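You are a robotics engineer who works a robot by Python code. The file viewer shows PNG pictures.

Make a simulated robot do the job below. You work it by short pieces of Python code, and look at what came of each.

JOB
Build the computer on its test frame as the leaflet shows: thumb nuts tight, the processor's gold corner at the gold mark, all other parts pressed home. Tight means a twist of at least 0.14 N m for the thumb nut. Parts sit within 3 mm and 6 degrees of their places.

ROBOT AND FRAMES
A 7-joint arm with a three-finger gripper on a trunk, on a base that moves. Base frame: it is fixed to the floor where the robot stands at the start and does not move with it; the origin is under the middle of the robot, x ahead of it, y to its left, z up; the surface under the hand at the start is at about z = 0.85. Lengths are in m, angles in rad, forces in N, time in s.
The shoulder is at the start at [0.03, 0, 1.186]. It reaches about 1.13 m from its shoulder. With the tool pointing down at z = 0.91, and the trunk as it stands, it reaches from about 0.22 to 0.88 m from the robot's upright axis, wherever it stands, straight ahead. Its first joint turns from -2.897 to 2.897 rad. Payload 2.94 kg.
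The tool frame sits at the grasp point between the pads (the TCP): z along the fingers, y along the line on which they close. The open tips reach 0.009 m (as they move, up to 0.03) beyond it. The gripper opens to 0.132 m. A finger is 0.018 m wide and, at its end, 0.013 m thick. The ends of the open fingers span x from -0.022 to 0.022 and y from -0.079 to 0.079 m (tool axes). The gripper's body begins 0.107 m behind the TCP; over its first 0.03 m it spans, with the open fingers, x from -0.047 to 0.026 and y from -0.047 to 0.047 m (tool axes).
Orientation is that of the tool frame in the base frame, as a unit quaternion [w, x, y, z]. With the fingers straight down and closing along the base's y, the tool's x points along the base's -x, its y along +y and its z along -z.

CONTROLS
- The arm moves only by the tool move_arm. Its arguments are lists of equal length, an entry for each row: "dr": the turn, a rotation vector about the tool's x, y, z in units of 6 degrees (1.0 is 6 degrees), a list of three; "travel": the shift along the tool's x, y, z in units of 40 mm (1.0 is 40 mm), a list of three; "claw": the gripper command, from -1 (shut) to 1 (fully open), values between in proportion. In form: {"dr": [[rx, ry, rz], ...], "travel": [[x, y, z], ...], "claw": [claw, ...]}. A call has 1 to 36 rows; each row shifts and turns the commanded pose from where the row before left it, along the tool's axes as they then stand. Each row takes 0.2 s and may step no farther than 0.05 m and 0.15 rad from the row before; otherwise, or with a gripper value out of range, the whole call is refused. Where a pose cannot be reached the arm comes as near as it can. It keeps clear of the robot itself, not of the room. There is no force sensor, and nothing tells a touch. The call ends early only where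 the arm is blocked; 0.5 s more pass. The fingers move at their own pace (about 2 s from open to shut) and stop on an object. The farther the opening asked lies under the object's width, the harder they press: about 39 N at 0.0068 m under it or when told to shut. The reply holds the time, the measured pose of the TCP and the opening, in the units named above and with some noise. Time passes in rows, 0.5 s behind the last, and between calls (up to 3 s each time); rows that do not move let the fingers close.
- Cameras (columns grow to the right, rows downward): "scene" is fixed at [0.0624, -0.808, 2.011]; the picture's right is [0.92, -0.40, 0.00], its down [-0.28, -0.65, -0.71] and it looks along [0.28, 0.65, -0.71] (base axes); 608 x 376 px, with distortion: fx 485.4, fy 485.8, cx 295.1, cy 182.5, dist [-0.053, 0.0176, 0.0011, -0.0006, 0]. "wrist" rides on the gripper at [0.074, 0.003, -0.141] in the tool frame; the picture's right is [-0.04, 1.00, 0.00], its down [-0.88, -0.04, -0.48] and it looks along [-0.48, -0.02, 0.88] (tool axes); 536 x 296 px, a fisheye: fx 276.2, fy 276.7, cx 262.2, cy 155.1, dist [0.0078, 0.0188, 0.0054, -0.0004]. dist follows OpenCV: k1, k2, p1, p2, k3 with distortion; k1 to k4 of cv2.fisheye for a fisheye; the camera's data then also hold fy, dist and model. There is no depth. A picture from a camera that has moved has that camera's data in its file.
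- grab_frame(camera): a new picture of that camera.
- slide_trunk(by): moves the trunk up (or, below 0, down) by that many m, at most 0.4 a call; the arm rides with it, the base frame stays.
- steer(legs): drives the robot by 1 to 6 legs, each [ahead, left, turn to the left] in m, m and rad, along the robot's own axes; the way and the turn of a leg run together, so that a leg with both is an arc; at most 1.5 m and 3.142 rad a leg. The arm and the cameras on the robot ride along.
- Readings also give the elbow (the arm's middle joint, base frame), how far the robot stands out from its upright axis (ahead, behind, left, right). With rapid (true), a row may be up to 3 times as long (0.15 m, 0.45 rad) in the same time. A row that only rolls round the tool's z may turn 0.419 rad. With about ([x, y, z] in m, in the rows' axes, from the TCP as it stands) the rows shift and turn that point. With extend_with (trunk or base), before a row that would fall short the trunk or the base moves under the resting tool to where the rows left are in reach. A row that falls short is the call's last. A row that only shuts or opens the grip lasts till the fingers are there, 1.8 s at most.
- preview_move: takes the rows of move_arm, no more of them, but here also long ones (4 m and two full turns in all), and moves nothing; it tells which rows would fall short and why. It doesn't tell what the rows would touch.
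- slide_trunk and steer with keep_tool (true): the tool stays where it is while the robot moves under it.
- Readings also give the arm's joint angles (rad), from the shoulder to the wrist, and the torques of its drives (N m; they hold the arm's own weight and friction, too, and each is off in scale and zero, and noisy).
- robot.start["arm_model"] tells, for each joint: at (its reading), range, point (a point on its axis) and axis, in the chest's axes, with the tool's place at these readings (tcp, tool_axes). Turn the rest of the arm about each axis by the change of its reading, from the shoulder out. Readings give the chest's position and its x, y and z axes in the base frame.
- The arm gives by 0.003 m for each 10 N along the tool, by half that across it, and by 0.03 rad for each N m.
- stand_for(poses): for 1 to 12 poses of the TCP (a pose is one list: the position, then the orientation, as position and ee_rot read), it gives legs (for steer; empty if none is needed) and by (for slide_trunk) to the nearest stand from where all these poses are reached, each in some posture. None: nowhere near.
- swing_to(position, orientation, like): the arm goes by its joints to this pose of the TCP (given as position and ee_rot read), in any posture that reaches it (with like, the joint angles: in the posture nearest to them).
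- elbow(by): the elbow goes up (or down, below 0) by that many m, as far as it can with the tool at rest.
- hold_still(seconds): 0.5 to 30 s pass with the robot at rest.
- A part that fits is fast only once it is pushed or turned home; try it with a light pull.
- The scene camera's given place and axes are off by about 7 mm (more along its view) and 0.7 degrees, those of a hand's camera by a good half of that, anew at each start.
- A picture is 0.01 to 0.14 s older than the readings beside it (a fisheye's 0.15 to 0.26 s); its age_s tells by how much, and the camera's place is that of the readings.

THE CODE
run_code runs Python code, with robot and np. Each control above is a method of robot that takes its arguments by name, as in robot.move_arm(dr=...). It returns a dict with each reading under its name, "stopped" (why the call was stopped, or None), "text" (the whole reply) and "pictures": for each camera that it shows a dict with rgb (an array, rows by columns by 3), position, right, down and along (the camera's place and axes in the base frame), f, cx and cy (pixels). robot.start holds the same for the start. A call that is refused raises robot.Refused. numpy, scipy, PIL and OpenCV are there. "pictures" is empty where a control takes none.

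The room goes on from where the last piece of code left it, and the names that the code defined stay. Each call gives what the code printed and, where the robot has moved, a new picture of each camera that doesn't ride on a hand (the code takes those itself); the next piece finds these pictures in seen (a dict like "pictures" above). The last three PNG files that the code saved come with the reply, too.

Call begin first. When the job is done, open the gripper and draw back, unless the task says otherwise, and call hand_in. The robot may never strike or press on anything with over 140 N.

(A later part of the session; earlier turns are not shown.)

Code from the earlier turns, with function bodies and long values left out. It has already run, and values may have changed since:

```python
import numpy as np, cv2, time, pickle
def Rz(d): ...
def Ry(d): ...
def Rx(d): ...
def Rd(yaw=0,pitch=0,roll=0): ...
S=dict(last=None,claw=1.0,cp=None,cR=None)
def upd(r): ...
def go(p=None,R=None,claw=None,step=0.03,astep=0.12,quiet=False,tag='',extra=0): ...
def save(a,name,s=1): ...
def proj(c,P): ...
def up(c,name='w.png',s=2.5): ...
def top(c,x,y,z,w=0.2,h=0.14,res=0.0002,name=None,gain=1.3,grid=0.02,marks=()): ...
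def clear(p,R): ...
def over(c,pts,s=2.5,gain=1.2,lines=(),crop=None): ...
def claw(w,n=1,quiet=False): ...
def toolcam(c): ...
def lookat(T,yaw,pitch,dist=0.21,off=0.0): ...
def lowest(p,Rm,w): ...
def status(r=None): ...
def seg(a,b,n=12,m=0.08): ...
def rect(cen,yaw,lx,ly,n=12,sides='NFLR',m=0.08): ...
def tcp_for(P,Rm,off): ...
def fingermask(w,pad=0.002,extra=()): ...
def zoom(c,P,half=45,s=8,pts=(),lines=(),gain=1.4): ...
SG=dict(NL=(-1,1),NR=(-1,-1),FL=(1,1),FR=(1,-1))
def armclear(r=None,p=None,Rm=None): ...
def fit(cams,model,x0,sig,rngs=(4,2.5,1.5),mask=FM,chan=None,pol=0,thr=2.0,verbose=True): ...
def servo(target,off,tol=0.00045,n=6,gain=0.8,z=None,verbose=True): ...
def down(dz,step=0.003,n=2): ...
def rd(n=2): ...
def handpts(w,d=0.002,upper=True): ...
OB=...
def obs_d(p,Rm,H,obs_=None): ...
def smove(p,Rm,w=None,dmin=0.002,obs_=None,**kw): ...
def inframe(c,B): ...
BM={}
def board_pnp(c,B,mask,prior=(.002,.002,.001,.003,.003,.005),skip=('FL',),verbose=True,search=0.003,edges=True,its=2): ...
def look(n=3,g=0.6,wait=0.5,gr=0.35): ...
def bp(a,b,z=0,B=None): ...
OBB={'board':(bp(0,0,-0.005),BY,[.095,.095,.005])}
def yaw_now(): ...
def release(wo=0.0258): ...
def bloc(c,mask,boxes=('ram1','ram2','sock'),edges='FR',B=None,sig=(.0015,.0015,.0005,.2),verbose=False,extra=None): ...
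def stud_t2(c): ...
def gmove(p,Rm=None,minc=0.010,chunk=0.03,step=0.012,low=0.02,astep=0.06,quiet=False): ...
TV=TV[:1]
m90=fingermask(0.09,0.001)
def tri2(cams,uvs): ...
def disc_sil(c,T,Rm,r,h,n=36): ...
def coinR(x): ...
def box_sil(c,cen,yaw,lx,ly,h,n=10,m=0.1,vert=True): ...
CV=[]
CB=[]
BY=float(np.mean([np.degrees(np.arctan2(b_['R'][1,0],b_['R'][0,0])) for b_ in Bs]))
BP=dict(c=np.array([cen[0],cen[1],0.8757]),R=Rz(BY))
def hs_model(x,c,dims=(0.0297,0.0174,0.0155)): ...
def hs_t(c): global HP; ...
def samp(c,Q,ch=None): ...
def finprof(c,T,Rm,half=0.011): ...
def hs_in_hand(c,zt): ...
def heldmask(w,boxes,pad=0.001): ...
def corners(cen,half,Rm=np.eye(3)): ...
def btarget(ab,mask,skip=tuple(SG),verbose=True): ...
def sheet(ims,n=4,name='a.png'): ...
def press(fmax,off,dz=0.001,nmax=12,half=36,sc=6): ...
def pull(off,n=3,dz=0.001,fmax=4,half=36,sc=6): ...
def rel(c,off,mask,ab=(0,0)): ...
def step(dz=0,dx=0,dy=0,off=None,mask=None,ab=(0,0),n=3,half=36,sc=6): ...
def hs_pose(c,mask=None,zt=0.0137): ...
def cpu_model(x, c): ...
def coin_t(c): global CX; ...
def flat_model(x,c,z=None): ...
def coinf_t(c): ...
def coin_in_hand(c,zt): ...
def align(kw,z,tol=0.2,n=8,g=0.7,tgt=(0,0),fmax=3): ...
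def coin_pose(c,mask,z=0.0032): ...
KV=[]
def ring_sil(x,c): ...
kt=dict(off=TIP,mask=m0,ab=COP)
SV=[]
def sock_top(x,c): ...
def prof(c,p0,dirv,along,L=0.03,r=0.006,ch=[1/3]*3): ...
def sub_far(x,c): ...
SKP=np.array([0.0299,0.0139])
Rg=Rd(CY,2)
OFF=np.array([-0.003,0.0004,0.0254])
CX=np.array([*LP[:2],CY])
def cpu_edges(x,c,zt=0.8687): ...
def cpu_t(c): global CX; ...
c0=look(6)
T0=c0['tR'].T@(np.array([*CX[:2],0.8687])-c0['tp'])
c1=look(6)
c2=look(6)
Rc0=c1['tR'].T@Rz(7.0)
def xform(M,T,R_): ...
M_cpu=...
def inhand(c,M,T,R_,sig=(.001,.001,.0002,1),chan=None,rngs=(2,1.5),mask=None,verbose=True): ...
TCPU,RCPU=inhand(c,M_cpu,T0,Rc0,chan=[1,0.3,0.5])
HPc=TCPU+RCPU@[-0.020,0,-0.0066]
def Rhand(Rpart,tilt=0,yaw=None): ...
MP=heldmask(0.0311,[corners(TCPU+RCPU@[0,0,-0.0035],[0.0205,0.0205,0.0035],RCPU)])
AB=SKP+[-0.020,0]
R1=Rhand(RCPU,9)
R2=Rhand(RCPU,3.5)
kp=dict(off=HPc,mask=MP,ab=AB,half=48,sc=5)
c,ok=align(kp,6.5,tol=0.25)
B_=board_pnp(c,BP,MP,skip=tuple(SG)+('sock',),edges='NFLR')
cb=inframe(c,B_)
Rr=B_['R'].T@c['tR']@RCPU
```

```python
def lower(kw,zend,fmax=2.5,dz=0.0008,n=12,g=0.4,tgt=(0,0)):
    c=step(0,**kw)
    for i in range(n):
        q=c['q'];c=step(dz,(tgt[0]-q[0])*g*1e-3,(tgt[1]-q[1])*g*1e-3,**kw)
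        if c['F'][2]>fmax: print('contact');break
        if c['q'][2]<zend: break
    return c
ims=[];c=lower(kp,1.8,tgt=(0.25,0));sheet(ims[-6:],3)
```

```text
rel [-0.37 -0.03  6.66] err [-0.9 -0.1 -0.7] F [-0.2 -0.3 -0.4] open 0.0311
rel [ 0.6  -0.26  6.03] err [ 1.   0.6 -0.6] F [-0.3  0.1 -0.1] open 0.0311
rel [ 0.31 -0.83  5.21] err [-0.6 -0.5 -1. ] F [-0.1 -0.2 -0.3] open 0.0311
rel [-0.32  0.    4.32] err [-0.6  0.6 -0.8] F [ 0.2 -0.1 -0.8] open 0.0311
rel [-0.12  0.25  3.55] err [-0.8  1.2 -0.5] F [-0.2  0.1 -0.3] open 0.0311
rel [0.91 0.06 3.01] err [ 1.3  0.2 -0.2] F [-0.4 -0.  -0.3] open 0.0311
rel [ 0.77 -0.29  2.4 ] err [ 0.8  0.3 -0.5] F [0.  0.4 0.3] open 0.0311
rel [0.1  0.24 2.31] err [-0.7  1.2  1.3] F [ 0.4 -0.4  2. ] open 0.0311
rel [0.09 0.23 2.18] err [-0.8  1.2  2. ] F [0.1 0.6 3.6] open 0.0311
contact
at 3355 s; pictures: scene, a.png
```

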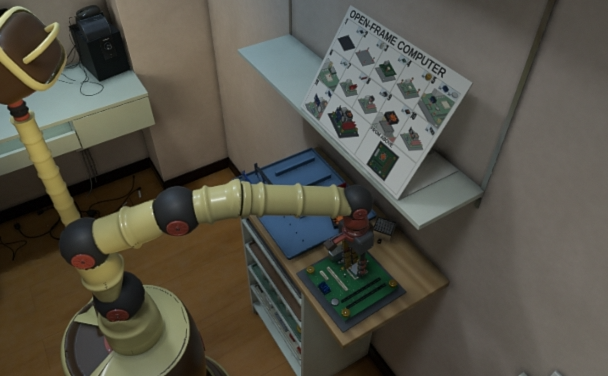

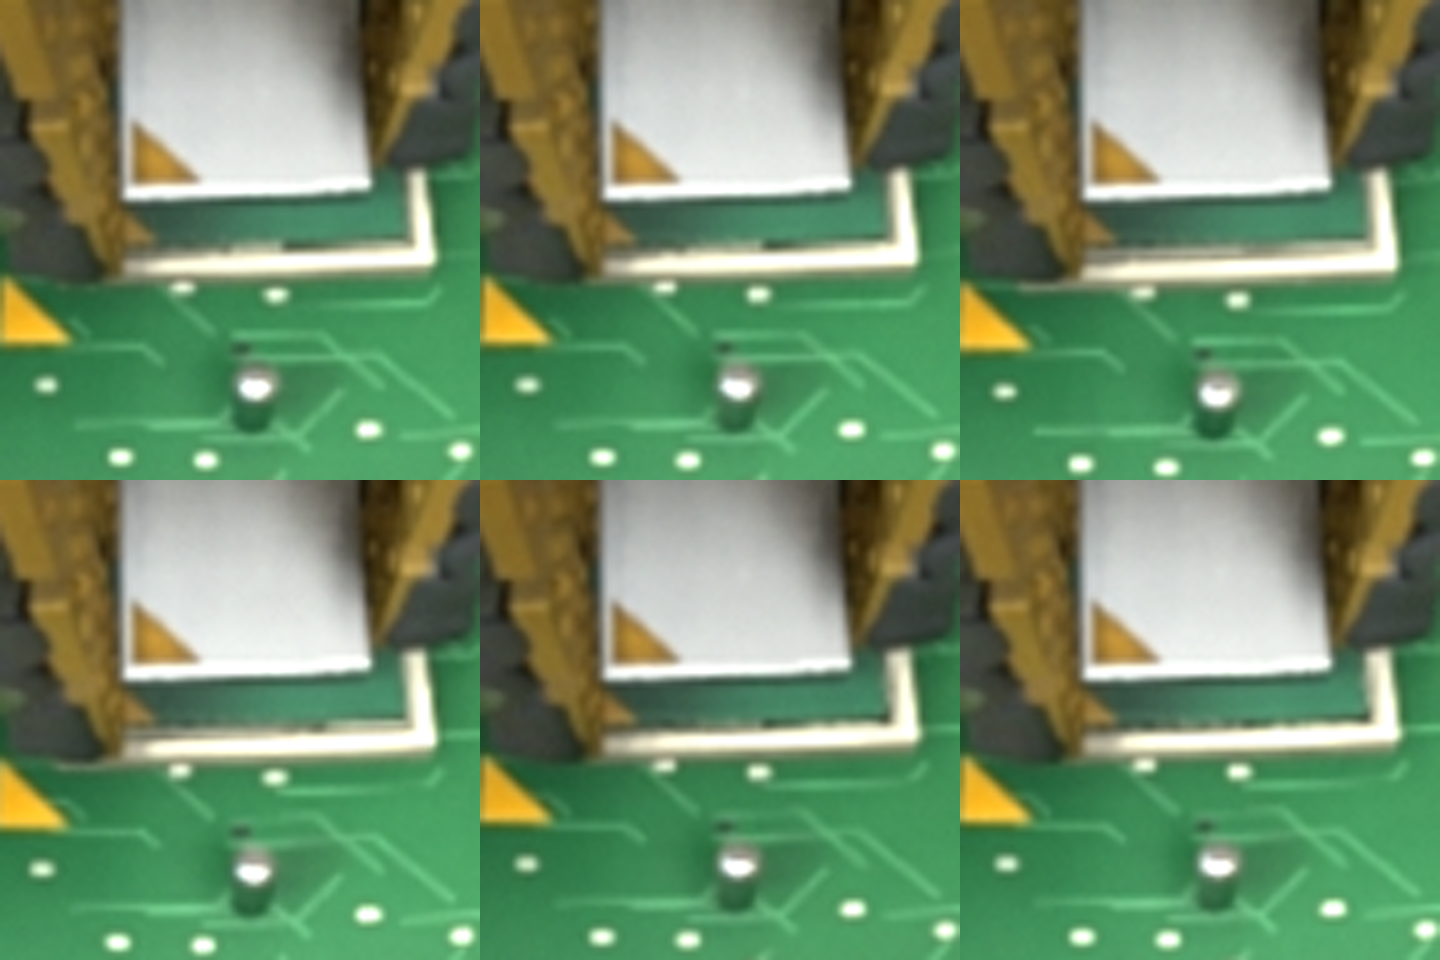

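```python
ims=[];step(-0.0009,-0.0002,0,**kp)
claw(0.0355,quiet=True);c=step(0,**kp)
gmove(S['cp']+[-0.006,-0.001,0.012],Rd(BY,9),step=0.003);claw(0.06,quiet=True);c=look(6)
m60=fingermask(0.06,0.001)
def cpu_pose(c,mask,zt=0.0089):
    B_=board_pnp(c,BP,mask,skip=tuple(SG),edges='NFLR',verbose=False);cb=inframe(c,B_)
    x=fit([cb],lambda x,c:rect([x[0],x[1],zt],x[2],0.0301,0.0301,12,'FLR'),[*SKP,0],[.001,.001,1],mask=mask,rngs=(2.5,1.5),chan=[1,0,0.5],verbose=False)
    y=fit([cb],lambda x,c:rect([x[0],x[1],0.0042],x[2],0.040,0.040,12,'NLR'),[*SKP,0],[.001,.001,1],mask=mask,rngs=(1.5,1.2),chan=[1,0.3,0.5],verbose=False)
    return ((x[:2]-SKP)*1e3).round(2),x[2].round(2),((y[:2]-SKP)*1e3).round(2),y[2].round(2),cb
o=cpu_pose(c,m60);print(o[:4]);sheet([ims[1],zoom(o[4],np.array([*SKP,0.005]),48,5,gain=1.4)],2)
```

```text
rel [-0.16 -0.01  2.25] err [-0.8  1.   1.1] F [-0.1  1.   2.5] open 0.0311
rel [-0.74 -0.64  2.28] err [-0.4  0.2  1.8] F [-0.6 -0.6  2.5] open 0.0353
gmove min clear 0.031   q [0.262, -0.152, 1.201, 0.723, 0.07, 1.227, -0.443] elbow [0.0865, -0.0467, 1.2306] chest z 0.9344 shelf clear 0.031
(array([-0.03, -0.11]), np.float64(-0.41), array([ 0.04, -0.21]), np.float64(-0.12))
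at 3360 s; pictures: scene, a.png
```

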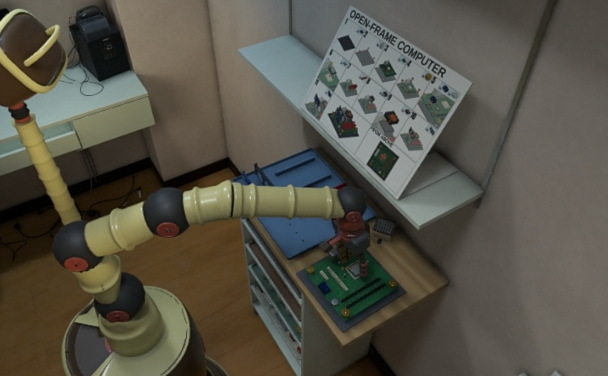

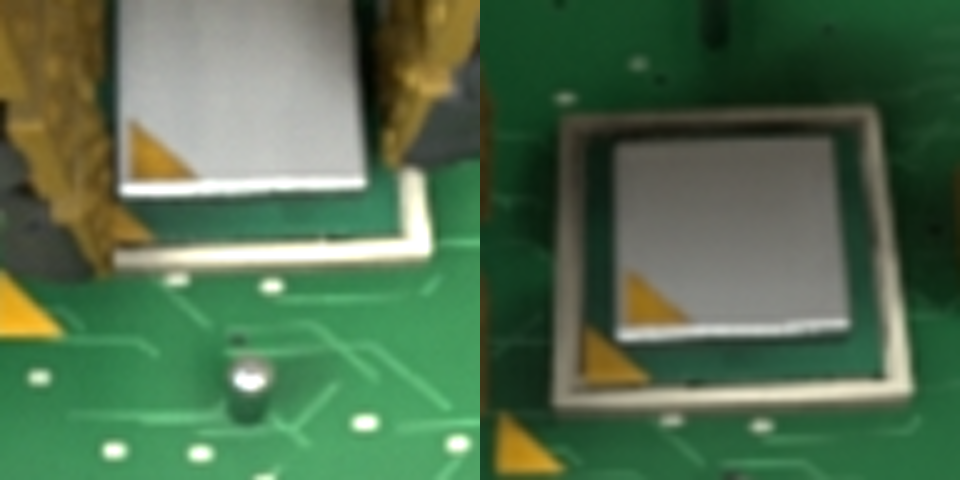

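```python
OBB['cpu']=(bp(*SKP,0.0045),BY,[0.015,0.015,0.0045])
Rm=Rd(BY,7.5);COR=np.array([0.021,0.003,0.0268]);AB=SKP+[-0.011,0.002]
gmove(S['cp']+[-0.004,0,0.012],step=0.005,quiet=True);claw(0.0,quiet=True);look()
for h in(0.02,0.009):
    p=tcp_for(bp(*AB,h),Rm,COR);print(round(armclear(None,p,Rm),4),obs_d(p,Rm,handpts(0.0),{q:v for q,v in OBB.items() if q!='cpu'}))
gmove(tcp_for(bp(*AB,0.016),Rm,COR),Rm,step=0.005);look()
kt=dict(off=COR,mask=heldmask(0.0,[corners([0.005,0,0.033],[0.024,0.024,0.005])],0.002),ab=AB,half=48,sc=5);ims=[]
c,ok=align(kt,11,tol=0.8,n=3)
for i in range(10):
    c=step(0.001 if i<4 else 0.0015,**kt)
    if c['F'][2]>10: break
gmove(S['cp']+[-0.006,-0.001,0.018],Rd(BY,10),step=0.004);claw(0.06,quiet=True);c=look(6);o=cpu_pose(c,m60);print(o[:4])
sheet([ims[-1],zoom(o[4],np.array([*SKP,0.005]),48,5,gain=1.4)],2)
```

```text
0.0074 (np.float64(0.011798601516951166), 'b_pinF')
0.0115 (np.float64(0.0037711848355052825), 'b_sock')
  q [0.257, -0.119, 1.171, 0.707, 0.066, 1.246, -0.435] elbow [0.0887, -0.0477, 1.2336] chest z 0.9344 shelf clear 0.021
Traceback (most recent call last):
  File "code188", line 6, in <module>
    gmove(tcp_for(bp(*AB,0.016),Rm,COR),Rm,step=0.005);look()
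    ~~~~~^^^^^^^^^^^^^^^^^^^^^^^^^^^^^^^^^^^^^^^^^^^^^
  File "code136", line 13, in gmove
    status();raise RuntimeError('shelf too near: %.3f at step %d/%d'%(cl,i,n))
             ^^^^^^^^^^^^^^^^^^^^^^^^^^^^^^^^^^^^^^^^^^^^^^^^^^^^^^^^^^^^^^^^^
RuntimeError: shelf too near: 0.009 at step 2/2
at 3364 s; pictures: scene
```

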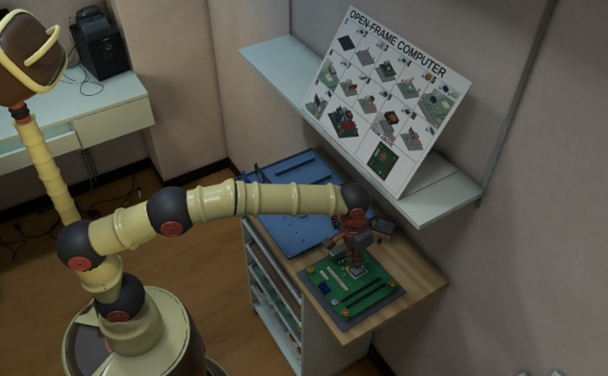

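```python
Rm=Rd(BY,9.5)
gmove(tcp_for(bp(*AB,0.016),Rm,COR),Rm,step=0.005);look()
kt=dict(off=COR,mask=heldmask(0.0,[corners([0.005,0,0.033],[0.024,0.024,0.005])],0.002),ab=AB,half=48,sc=5);ims=[]
c,ok=align(kt,11,tol=0.8,n=3)
for i in range(10):
    c=step(0.001 if i<4 else 0.0015,**kt)
    if c['F'][2]>10: break
gmove(S['cp']+[-0.010,-0.001,0.018],Rd(BY,11),step=0.004);claw(0.06,quiet=True);c=look(6);o=cpu_pose(c,m60);print(o[:4])
sheet([ims[-1],zoom(o[4],np.array([*SKP,0.005]),48,5,gain=1.4)],2)
```

```text
gmove min clear 0.018   q [0.255, -0.101, 1.169, 0.696, 0.077, 1.223, -0.438] elbow [0.0961, -0.049, 1.2305] chest z 0.9344 shelf clear 0.018
rel [-0.44  0.25 16.99] err [0.2 0.1 0.5] F [-0.   0.2  0.1] open 0.0
rel [-0.62 -0.11 12.21] err [-0.6 -0.2  0.4] F [-0.4  0.1  0.2] open 0.0
rel [ 0.47 -0.39 11.68] err [ 0.7 -1.   0.6] F [-0.5  0.1  0.2] open 0.0
rel [-0.12  0.45 10.91] err [ 0.2 -0.5 -0.3] F [-0.3  0.3  0.1] open 0.0
rel [-0.36 -0.04  9.74] err [ 0.3 -0.2 -0.3] F [-0.1  0.3 -0.1] open 0.0
rel [-0.67 -0.52  8.73] err [-0.8 -0.7  0. ] F [ 0.3 -0.   0.2] open 0.0
rel [-0.51 -0.3   8.31] err [-0.7 -0.4  0.6] F [-0.5 -0.1  1.9] open 0.0
rel [-0.44 -0.22  8.22] err [-0.6 -0.3  1.5] F [-1.8 -0.5  3.9] open 0.0
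rel [-0.45 -0.21  8.23] err [-0.5 -0.3  3. ] F [-2.6 -0.5  5.9] open 0.0
rel [-0.45 -0.17  8.15] err [-0.3 -0.8  4.3] F [-3.4 -0.5  9.3] open 0.0
rel [-0.46 -0.15  8.17] err [-0.2 -0.8  5.8] F [-4.2  0.  11.3] open 0.0
gmove min clear 0.033   q [0.264, -0.155, 1.192, 0.737, 0.089, 1.192, -0.452] elbow [0.0841, -0.0465, 1.2356] chest z 0.9349 shelf clear 0.033
(array([-0.18,  0.01]), np.float64(-0.1), array([-0.02, -0.25]), np.float64(-0.34))
at 3380 s; pictures: scene, a.png
```

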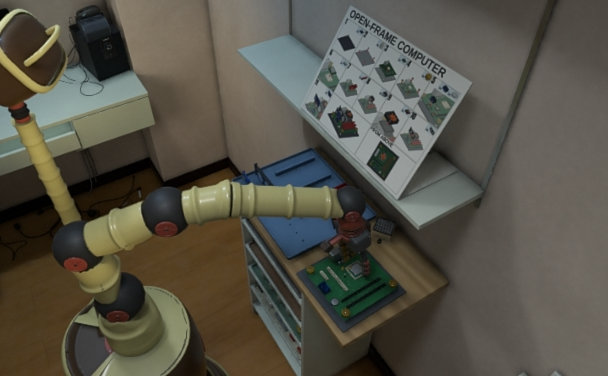

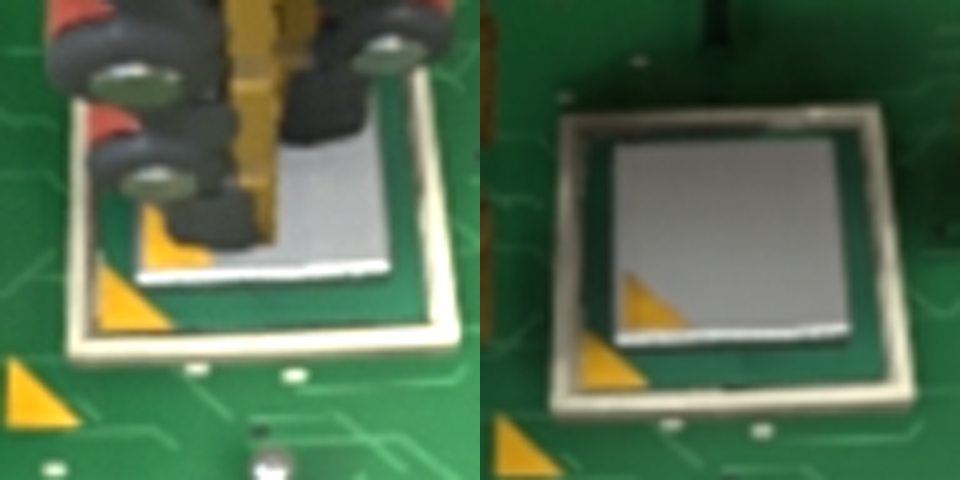

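```python
gmove([0.47,-0.10,0.975],Rd(10,20),chunk=0.05,step=0.02,quiet=True);claw(0.09,quiet=True);RV=[]
gmove([0.47,0.05,0.985],Rd(20,28),chunk=0.15,step=0.03,quiet=True)
for T,yw,pt,d in(((0.60,0.12,0.875),55,40,0.24),((0.59,0.14,0.875),7,28,0.24),((0.60,0.16,0.875),-45,40,0.25)):
    p,Rm=lookat(np.array(T),yw,pt,d,10);print(p,lowest(p,Rm,0.09),clear(p,Rm))
    if lowest(p,Rm,0.09)<0.905 or clear(p,Rm)<0.015: print('skip');continue
    gmove(p,Rm,chunk=0.05,step=0.03,astep=0.12,quiet=True);c=look(8);RV.append(c)
for c,n_ in zip(RV,'abc'): up(c,n_+'.png')
```

```text
[0.5632 0.0629 0.9397] 0.906378833567734 0.06059603351212782
[0.5378 0.131  0.9524] 0.9199655789165122 0.06298193605571113
[0.5443 0.2123 0.9449] 0.9116204152938212 0.05263380648476289
at 3401 s; pictures: scene, a.png, b.png, c.png
```

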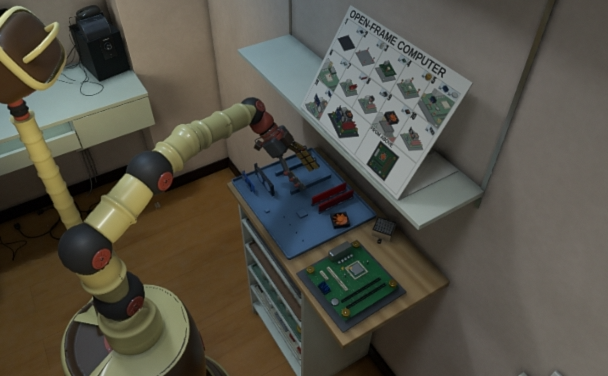

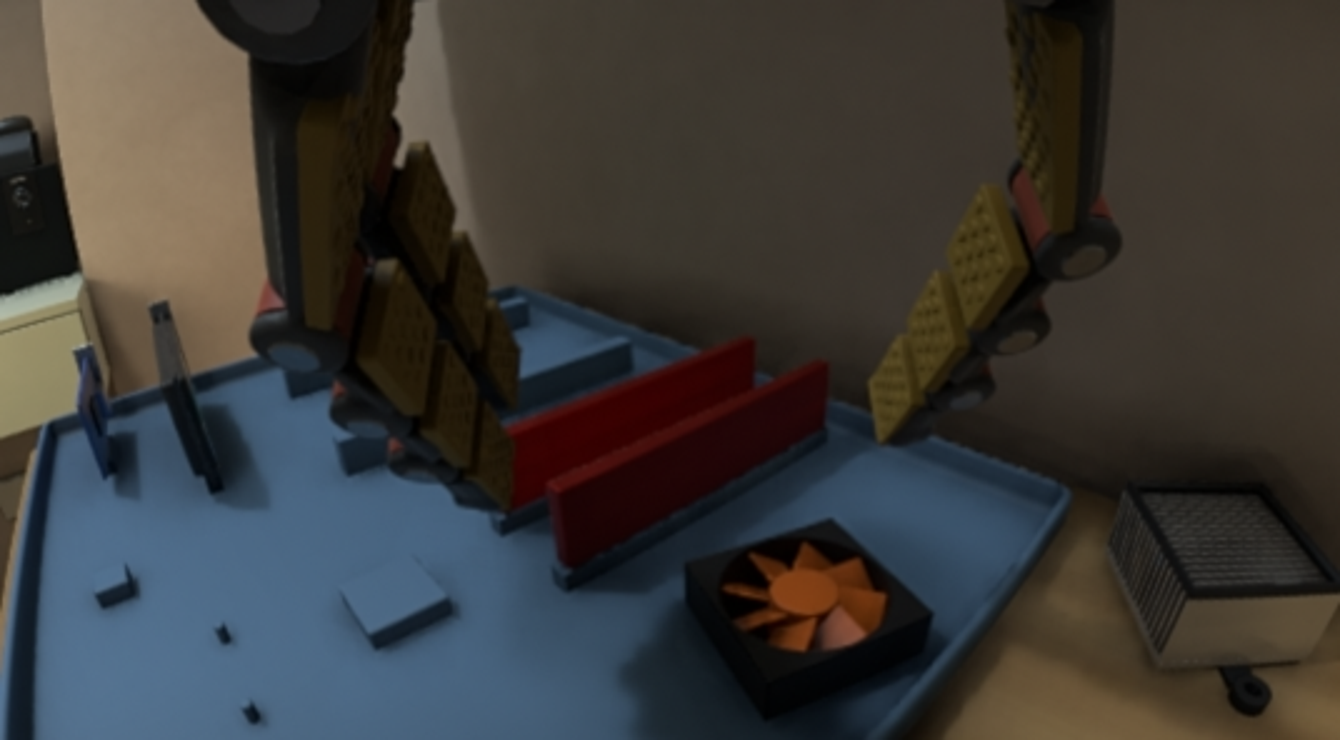

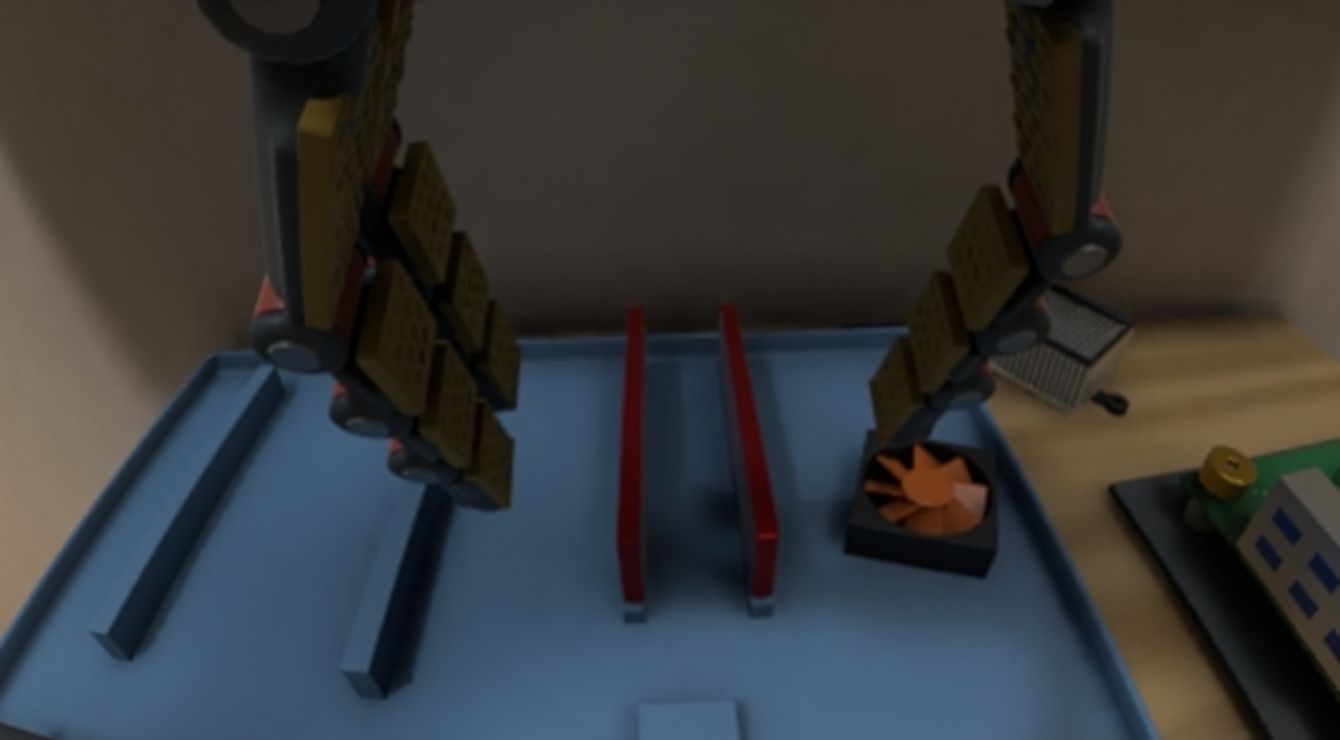

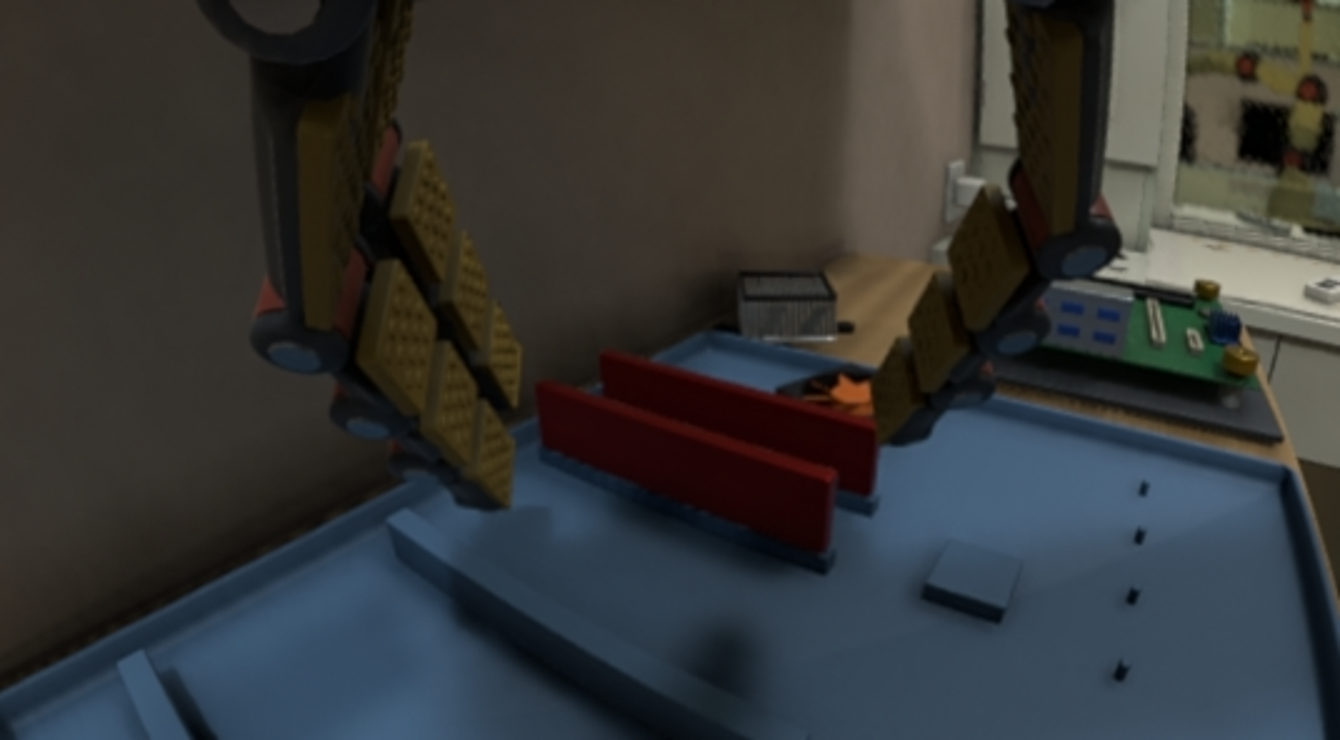

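```python
def hull(c,cen,R_,half,dens=0.004,m=0.08,allvis=False,drop=()):
    "silhouette edges of a box (fixed count per edge; chosen by cen0 side)"
    q=R_.T@(c['position']-np.array(cen));M=[];half=np.array(half)
    for ax in range(3):
        o1,o2=[k_ for k_ in range(3) if k_!=ax]
        for s1 in(-1,1):
            for s2 in(-1,1):
                v1=q[o1]*s1>half[o1];v2=q[o2]*s2>half[o2]
                if (v1!=v2) or (allvis and v1 and v2):
                    e=np.zeros(3);e[o1]=s1;e[o2]=s2;a_=e.copy();a_[ax]=-1;b_=e.copy();b_[ax]=1
                    M.append(seg(a_,b_,int(np.clip(2*half[ax]/dens,3,30)),m))
    return np.vstack(M)
def boxM(U,cen,R_,half): return np.c_[(U[:,:3]*half)@R_.T+cen,U[:,3:]@R_.T]
def fitbox(cams,x0,sig,mask=None,chan=None,rngs=(3,2,1.5),pol=0,verbose=True,dens=0.004,thr=2.0):
    "x = cx,cy,cz,yaw,roll,pitch,lx,ly,lz"
    Rf=lambda x:Rz(x[3])@Ry(x[5])@Rx(x[4]);x0=np.array(x0,float)
    U={id(c):hull(c,x0[:3],Rf(x0),x0[6:]/2,dens) for c in cams}
    mod=lambda x,c:boxM(U[id(c)],x[:3],Rf(x),x[6:]/2)
    x=fit(cams,mod,x0,sig,mask=mask,chan=chan,rngs=rngs,pol=pol,verbose=verbose,thr=thr);return x,mod
RED=[1,-0.7,-0.5];RM={}
cams=RV+[TV[2],TV[3],CV[0]]
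for nm,cen in(('ram2',(0.613,0.1198,0.876)),('ram1',(0.6083,0.1593,0.876))):
    x,mod=fitbox(cams,[*cen,6.8,0,0,0.130,0.007,0.030],[.002,.002,.002,1,1,.3,.002,.001,.002],mask=m90,chan=RED,rngs=(4,2.5,1.5));RM[nm]=x;RM[nm+'m']=mod
sheet([over(c,np.vstack([RM[n_+'m'](RM[n_],c)[:,:3] for n_ in('ram1','ram2')]),4,2.2,crop=(190,110,370,260)) for c in RV],2)
```

```text
fit [0.6126, 0.1204, 0.8775, 6.9697, -0.5785, -0.1397, 0.1312, 0.0067, 0.0284] n 407 med 0.31
fit [0.6079, 0.1593, 0.877, 6.9903, -1.5009, 0.1615, 0.1309, 0.0056, 0.0304] n 381 med 0.23
at 3401 s; pictures: a.png
```

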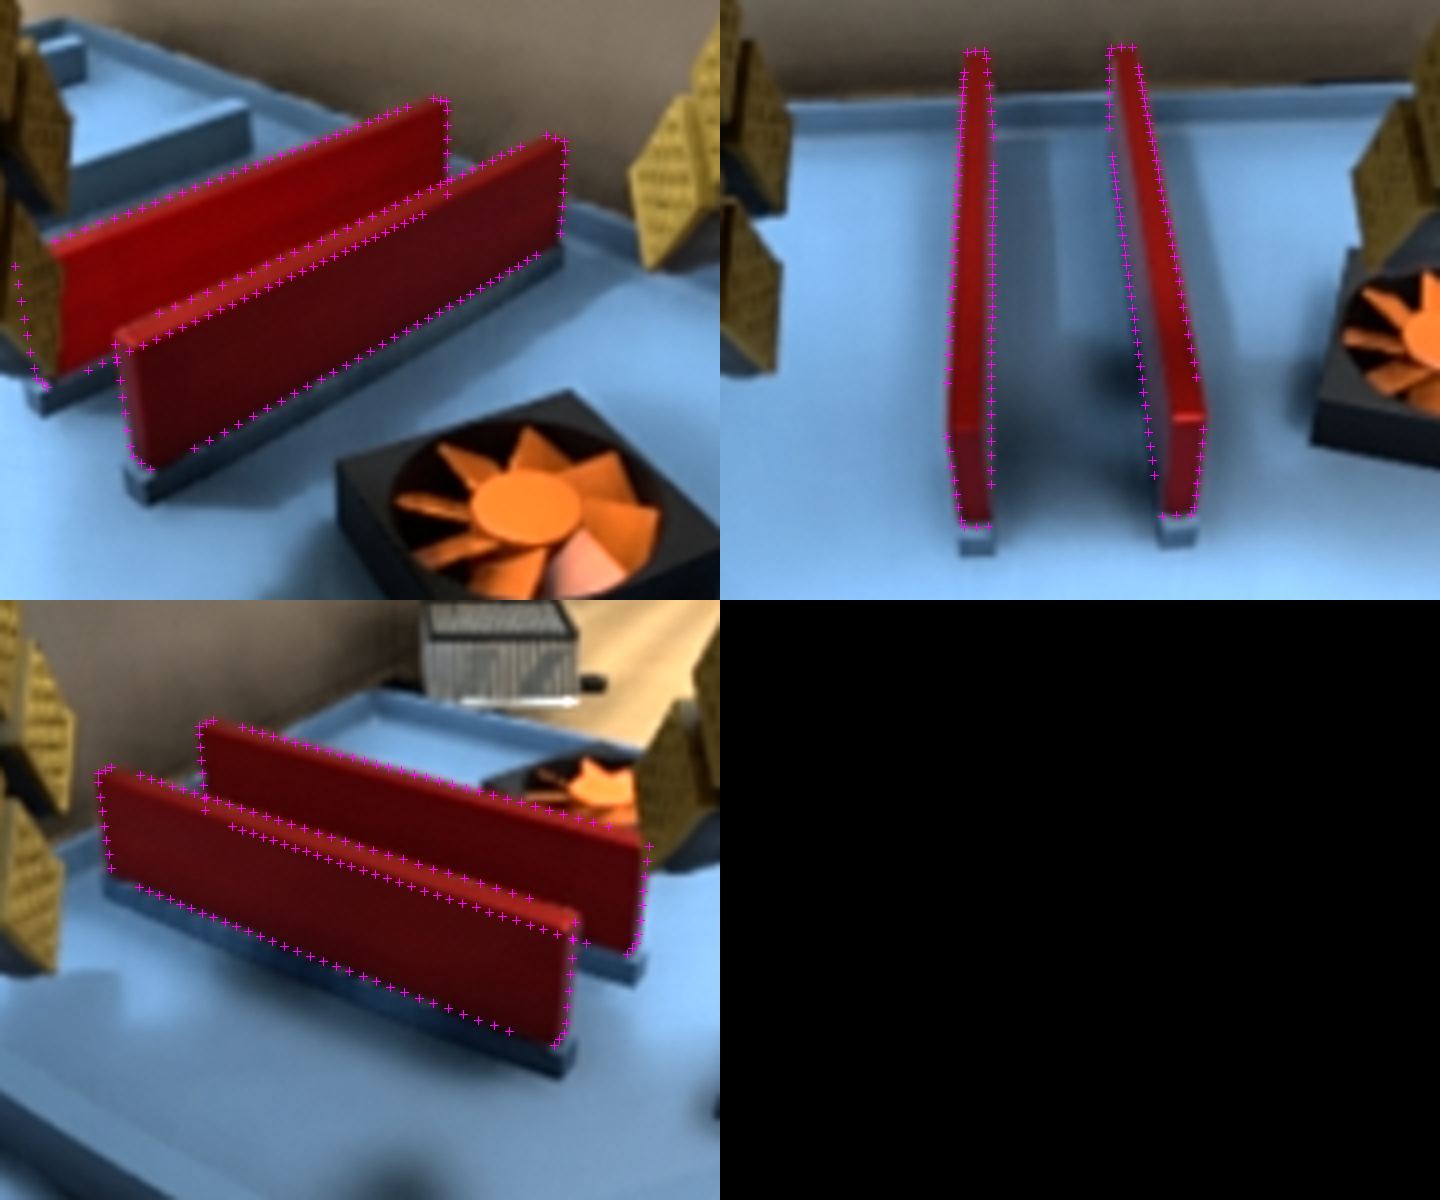

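```python
for nm in('ram1','ram2'): OB[nm]=(list(RM[nm][:2])+[0.873],7.0,[0.066,0.0035,0.019])
RD=np.array([0.131,0.0063,0.030])
def ram_go(nm):
    global RX,Rg,OFF,m16,c
    x=RM[nm];RX=np.array([x[0],x[1],0.877,7.0,0,0,*RD]);Rg=Rd(7.0,21)
    OFF=np.array([0,0.0003,0.0285])+Rg.T@(Rz(7.0)@[0.015,0,0.013-0.015])   # box centre in the tool
    pg=tcp_for(RX[:3],Rg,OFF)
    print('clear',[round(armclear(None,pg+[0,0,h],Rg),4) for h in(0,0.012,0.025)],obs_d(pg,Rg,handpts(0.016),{q:v for q,v in OB.items() if q!=nm}))
    return pg
pg=ram_go('ram2')
gmove([0.52,0.14,0.96],Rd(7,28),chunk=0.05,step=0.02,astep=0.12);claw(0.018,quiet=True);upd(robot.elbow(by=-0.05));look()
m18=fingermask(0.018,0.001)
smove(pg+[-0.02,-0.0025,0.03],Rg,obs_=OB);c=look(6)
x,mod=fitbox([c],RX,[.001,.001,.0004,.5,.7,.05,1e-5,1e-5,1e-5],mask=m18,chan=RED,rngs=(3,2,1.5))
save(over(c,mod(x,c)[:,:3],3.5,2.0,crop=(130,30,410,296)),'a.png')
```

```text
clear [np.float64(0.0189), np.float64(0.01), np.float64(0.002)] (np.float64(0.007981752928237279), 'ram1')
gmove min clear 0.068   q [-0.248, -0.457, 1.23, 1.068, -0.079, 0.808, 0.164] elbow [-0.0047, 0.0172, 1.2669] chest z 0.9358 shelf clear 0.091
fingers 10.2 mm from ram2; gmove min clear 0.020   q [-0.182, -0.295, 1.384, 0.665, -0.026, 1.016, 0.07] elbow [0.0632, 0.028, 1.2265] chest z 0.9421 shelf clear 0.020
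fit [0.6139, 0.1202, 0.877, 6.9666, -0.6515, 0.0031, 0.131, 0.0063, 0.03] n 80 med 0.12
at 3411 s; pictures: scene, a.png
```

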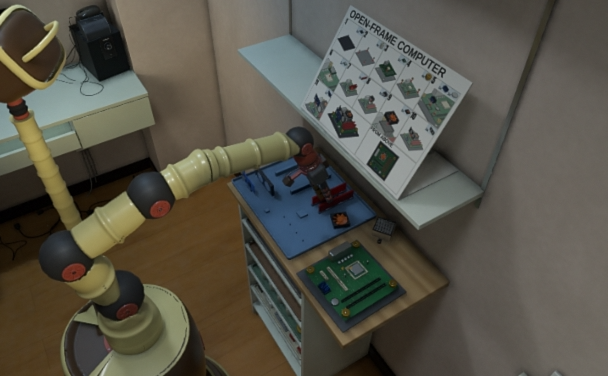

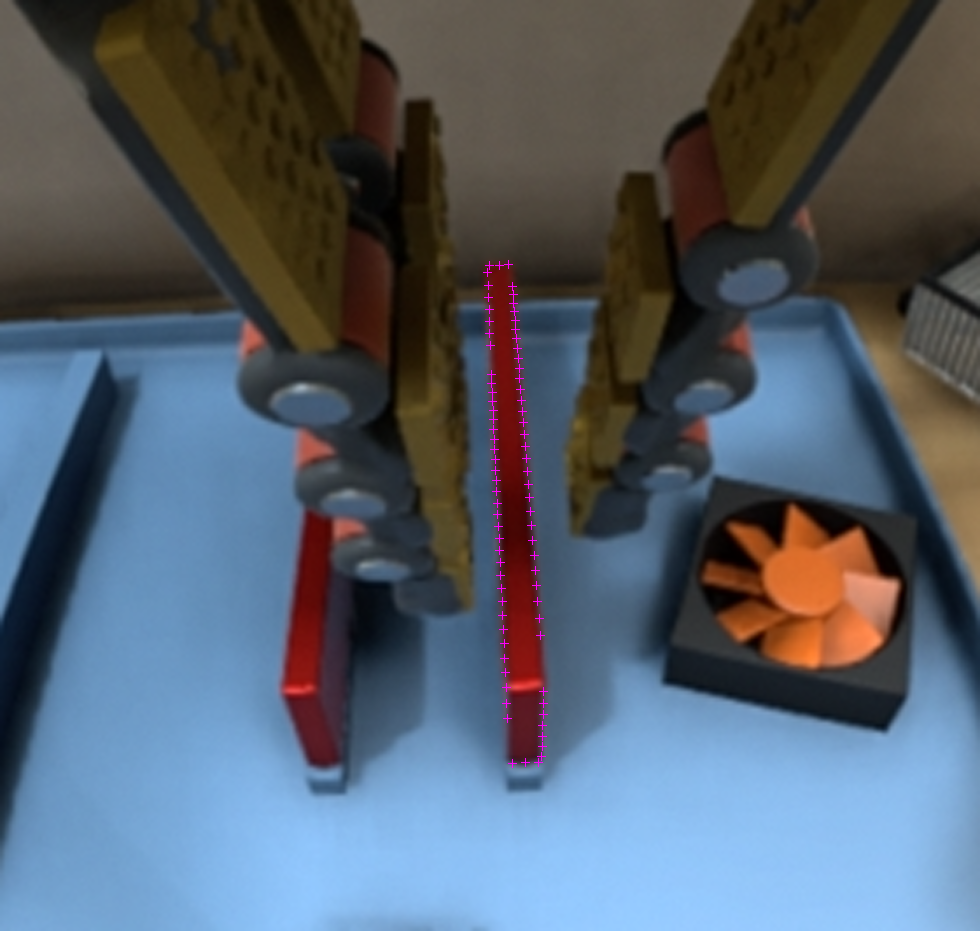

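```python
def ram_t(c):
    global RX
    RX,_=fitbox([c],RX,[.0006,.001,.0002,.3,.5,.02,1e-5,1e-5,1e-5],mask=m18,chan=RED,rngs=(2.5,1.5),verbose=False);return RX[:3].copy()
def ram_pick(nm):
    global Rg,OFF,c0,c1,c2,XR0,ims
    Rg=Rd(7.0,22);OFF=np.array([0,0.0003,0.0285])+Rg.T@(Rz(7.0)@[0.015,0,0.013-0.015])
    pg=tcp_for(RX[:3],Rg,OFF)
    gmove(pg+[-0.005,-0.0006,0.013],Rg,step=0.006);c=look();ram_t(c)
    pg=tcp_for(RX[:3],Rg,OFF);gmove(pg+[0,0,0.003],step=0.005)
    c0,ok=servo(ram_t,OFF,tol=0.0005,z=0.877,n=4);c0=look(6);ram_t(c0);print(RX.round(4),c0['F'],yaw_now())
    XR0=(c0['tR'].T@(RX[:3]-c0['tp']),c0['tR'].T@Rz(RX[3]))
    assert abs(XR0[0][1]-0.0003)<0.001
    claw(0.0);c1=look(6);print(c1['F'])
    for i in range(4):
        c=down(-0.002);print(round(armclear(),3))
        assert c['F'][2]>-6
    c2=look(6);del OB[nm]
    sheet([over(toolcam(c),[],2.5,2.0,crop=(200,60,360,296)) for c in(c0,c1,c2)],3)
ram_pick('ram2')
```

```text
gmove min clear 0.018   q [-0.178, -0.253, 1.386, 0.651, -0.023, 0.969, 0.068] elbow [0.0715, 0.0283, 1.2149] chest z 0.9421 shelf clear 0.018
gmove min clear 0.020   q [-0.178, -0.23, 1.386, 0.642, -0.023, 0.955, 0.068] elbow [0.0798, 0.0344, 1.2118] chest z 0.9421 shelf clear 0.020
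  servo d [-0.17 -0.16 -2.64]
  servo d [ 0.08  0.46 -0.32]
[ 0.6132  0.1203  0.8767  6.9451 -0.5525  0.0059  0.131   0.0063  0.03  ] [ 0.1379  0.2289 -0.0853] 6.872538110199961
claw 0.0000 t=3417 p [0.5888 0.1168 0.9061] open 0.0072  err mm [1.1 0.4 0.5] deg [-0.02  0.11  0.03] 
[ 0.0286  0.365  -0.6219]
  err [ 0.8  0.3 -0.4] F [ 0.3 -0.1 -0.5] t7 0.01 open 0.0069 0.02
  err [-0.9  1.  -0. ] F [ 0.1 -0.6 -0.4] t7 0.06 open 0.0069 0.02
  err [-1.2 -0.2  0.3] F [-0.1  1.2  0.4] t7 -0.04 open 0.0069 0.018
  err [-0.1  0.9  0.6] F [ 0.6 -0.1 -0.7] t7 -0.07 open 0.0069 0.015
at 3423 s; pictures: scene, a.png
```

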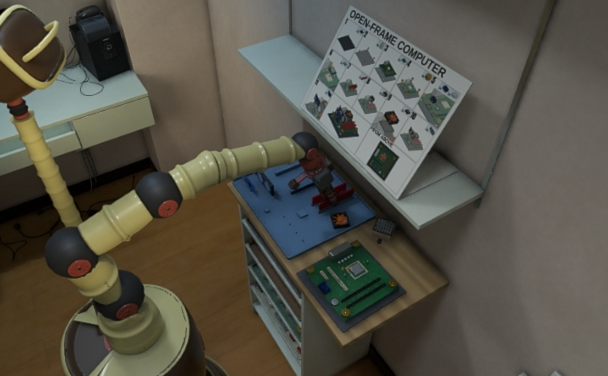

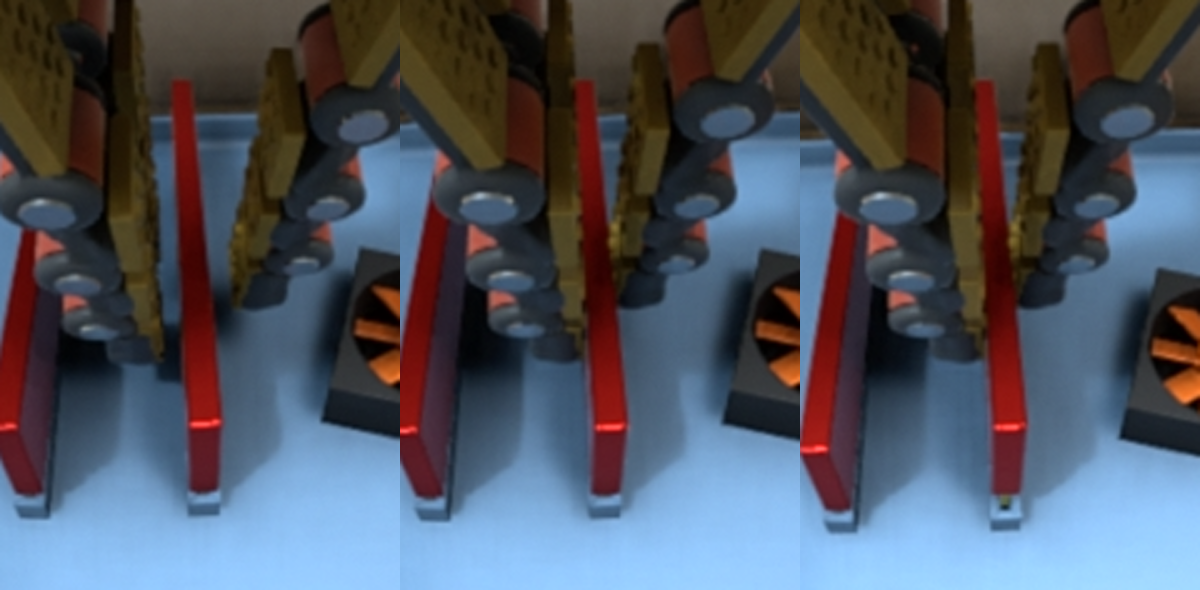

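```python
def ram_out():
    c=down(-0.003);print(round(armclear(),3));a1=zoom(toolcam(c),XR0[0]+XR0[1]@[-0.0655,0,-0.015],20,10,gain=2)
    piv=XR0[0]+XR0[1]@[-0.0655,0,-0.021];Pw=S['cp']+S['cR']@piv;Rm=Rd(7,25)
    gmove(tcp_for(Pw+[0,0,0.004],Rm,piv),Rm,step=0.003);c=rd();print()
    gmove(S['cp']+[-0.03,-0.004,0.012],step=0.006);c=rd();print()
    gmove(S['cp']+[-0.05,-0.006,0.025],Rd(7,22),step=0.01);c=look(8)
    a2=zoom(toolcam(c),XR0[0]+XR0[1]@[-0.0655,0,-0.015],20,10,gain=2);sheet([a1,a2],2);return c
c=ram_out()
tc=toolcam(c);save(over(tc,[],5,2.0,crop=(220,70,340,296)),'b.png')
```

```text
err [-0.3 -0.2 -0.6] F [-0.4  0.2 -0.3] t7 0.01 open 0.0069 0.015
gmove min clear 0.026   q [-0.182, -0.288, 1.403, 0.672, -0.035, 0.918, 0.077] elbow [0.0603, 0.0282, 1.2189] chest z 0.9417 shelf clear 0.026
  err [ 0.2 -0.6 -0.4] F [ 0.6  0.2 -0.8] t7 -0.05 open 0.0069 
gmove min clear 0.037   q [-0.183, -0.4, 1.429, 0.744, -0.037, 0.932, 0.079] elbow [0.0352, 0.0236, 1.2238] chest z 0.9377 shelf clear 0.047
  err [ 0.9 -0.9 -1. ] F [ 0.1 -0.  -0.3] t7 0.0 open 0.0069 
gmove min clear 0.064   q [-0.187, -0.536, 1.426, 0.848, -0.028, 1.016, 0.077] elbow [-0.0023, 0.0147, 1.2394] chest z 0.9377 shelf clear 0.083
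at 3431 s; pictures: scene, a.png, b.png
```

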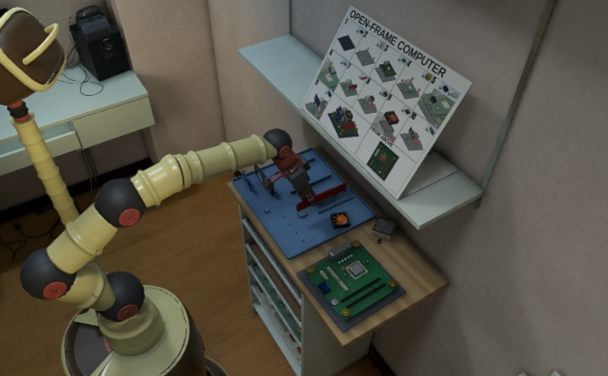

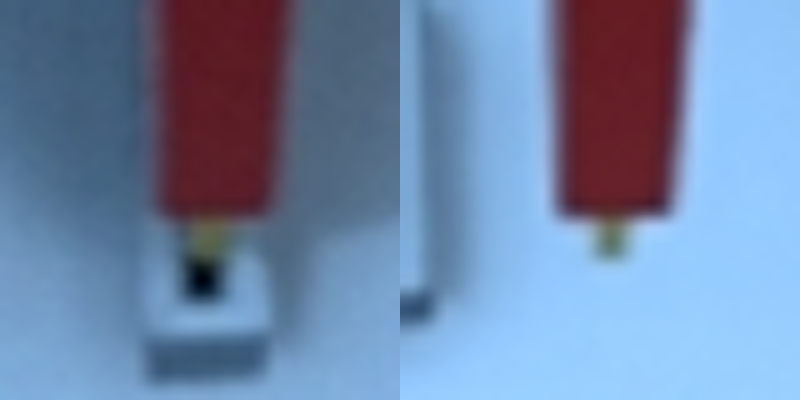

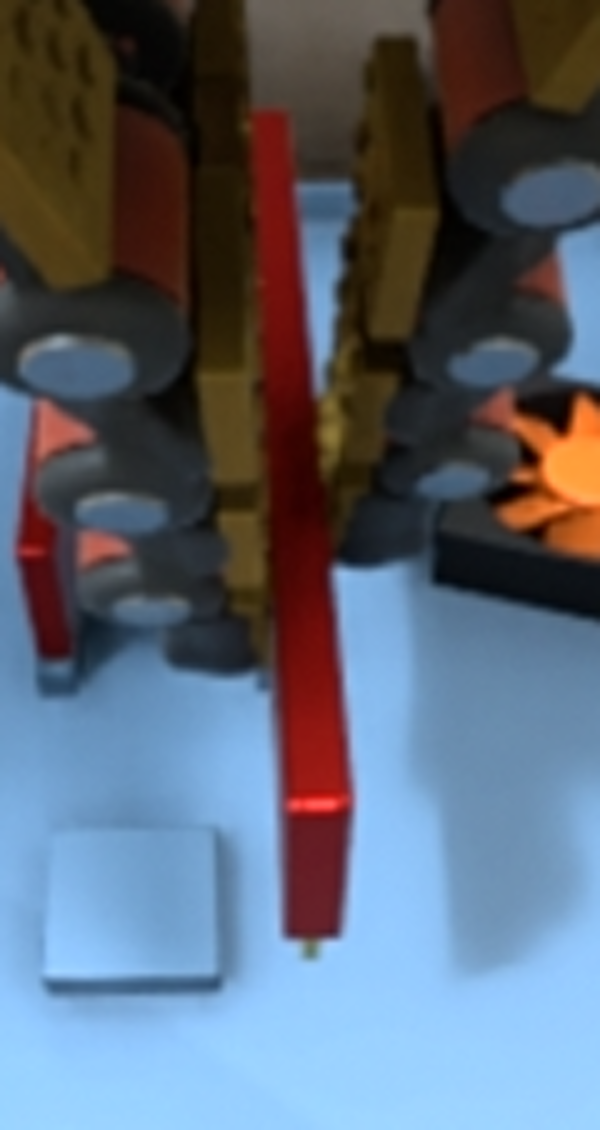

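```python
m7=fingermask(0.0069,0.0)
def ram_in_hand(c,T,R_,verbose=True):
    tc=toolcam(c);U=hull(tc,T,R_,RD/2,0.003);P0=boxM(U,T,R_,RD/2)[:,:3];u=proj(tc,P0)
    loc=U[:,:3]*RD/2;keep=~((loc[:,1]>0)&(loc[:,0]>-0.038)&(np.abs(U[:,4])<0.5))&~((loc[:,1]<0)&(loc[:,0]>-0.025)&(loc[:,0]<0.015))&~((loc[:,2]<0)&(loc[:,0]>-0.064))
    U=U[keep];Rf=lambda x:R_@Rz(x[3])@Ry(x[5])@Rx(x[4])
    mod=lambda x,c:boxM(U,T+R_@x[:3],Rf(x),RD/2+[0,x[6],0])
    x=fit([tc],mod,[0]*7,[.0005,.001,.0002,1,1.5,.2,.0003],mask=None,chan=RED,rngs=(3,2,1.5),verbose=verbose)
    return T+R_@x[:3],Rf(x),mod(x,tc)
TR,RR,M_=ram_in_hand(c,*XR0);print(TR,RR.round(4))
tg=np.vstack([seg(TR+RR@[-0.0655,s_,-0.015],TR+RR@[-0.0655,s_,-0.021],3,0) for s_ in(-0.0008,0.0008)])
save(over(toolcam(c),np.vstack([M_[:,:3],tg[:,:3]]),5,2.0,crop=(220,70,340,296)),'b.png')
cams=CB+SV+KV
for q in('ram1','ram2'):
    x,mod=fitbox([cb for cb in cams],[0,BM[q][1],0.00235,0,0,0,0.136,0.0074,0.0047],[.001,.001,.00001,.2,.001,.001,.001,.0005,.00001],mask=m90,chan=[-0.5,1,0],rngs=(2,1.5))
a_=top(CB[3],0.0,-0.056,0.0047,0.05,0.16,0.00012,grid=0.01,gain=2.5);b_=top(CB[1],0.0,-0.056,0.0047,0.05,0.16,0.00012,grid=0.01,gain=2.5);c_=top(CB[0],0.0,-0.056,0.0047,0.05,0.16,0.00012,grid=0.01,gain=2.5)
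save(np.hstack([a_,b_,c_]),'a.png')
```

```text
fit [-0.0006, -0.0006, -0.0001, -0.0515, 0.4529, 0.039, 0.0001] n 35 med 0.12
[-0.0124  0.0002  0.0364] [[-0.9265 -0.0016 -0.3763]
 [ 0.001   1.     -0.0065]
 [ 0.3764 -0.0064 -0.9265]]
fit [0.0002, -0.0452, 0.0024, -0.1602, 0.0, 0.0, 0.1357, 0.0074, 0.0047] n 553 med 0.13
fit [0.0, -0.0682, 0.0024, -0.1438, 0.0, -0.0, 0.1353, 0.0075, 0.0047] n 517 med 0.14
at 3431 s; pictures: b.png, a.png
```

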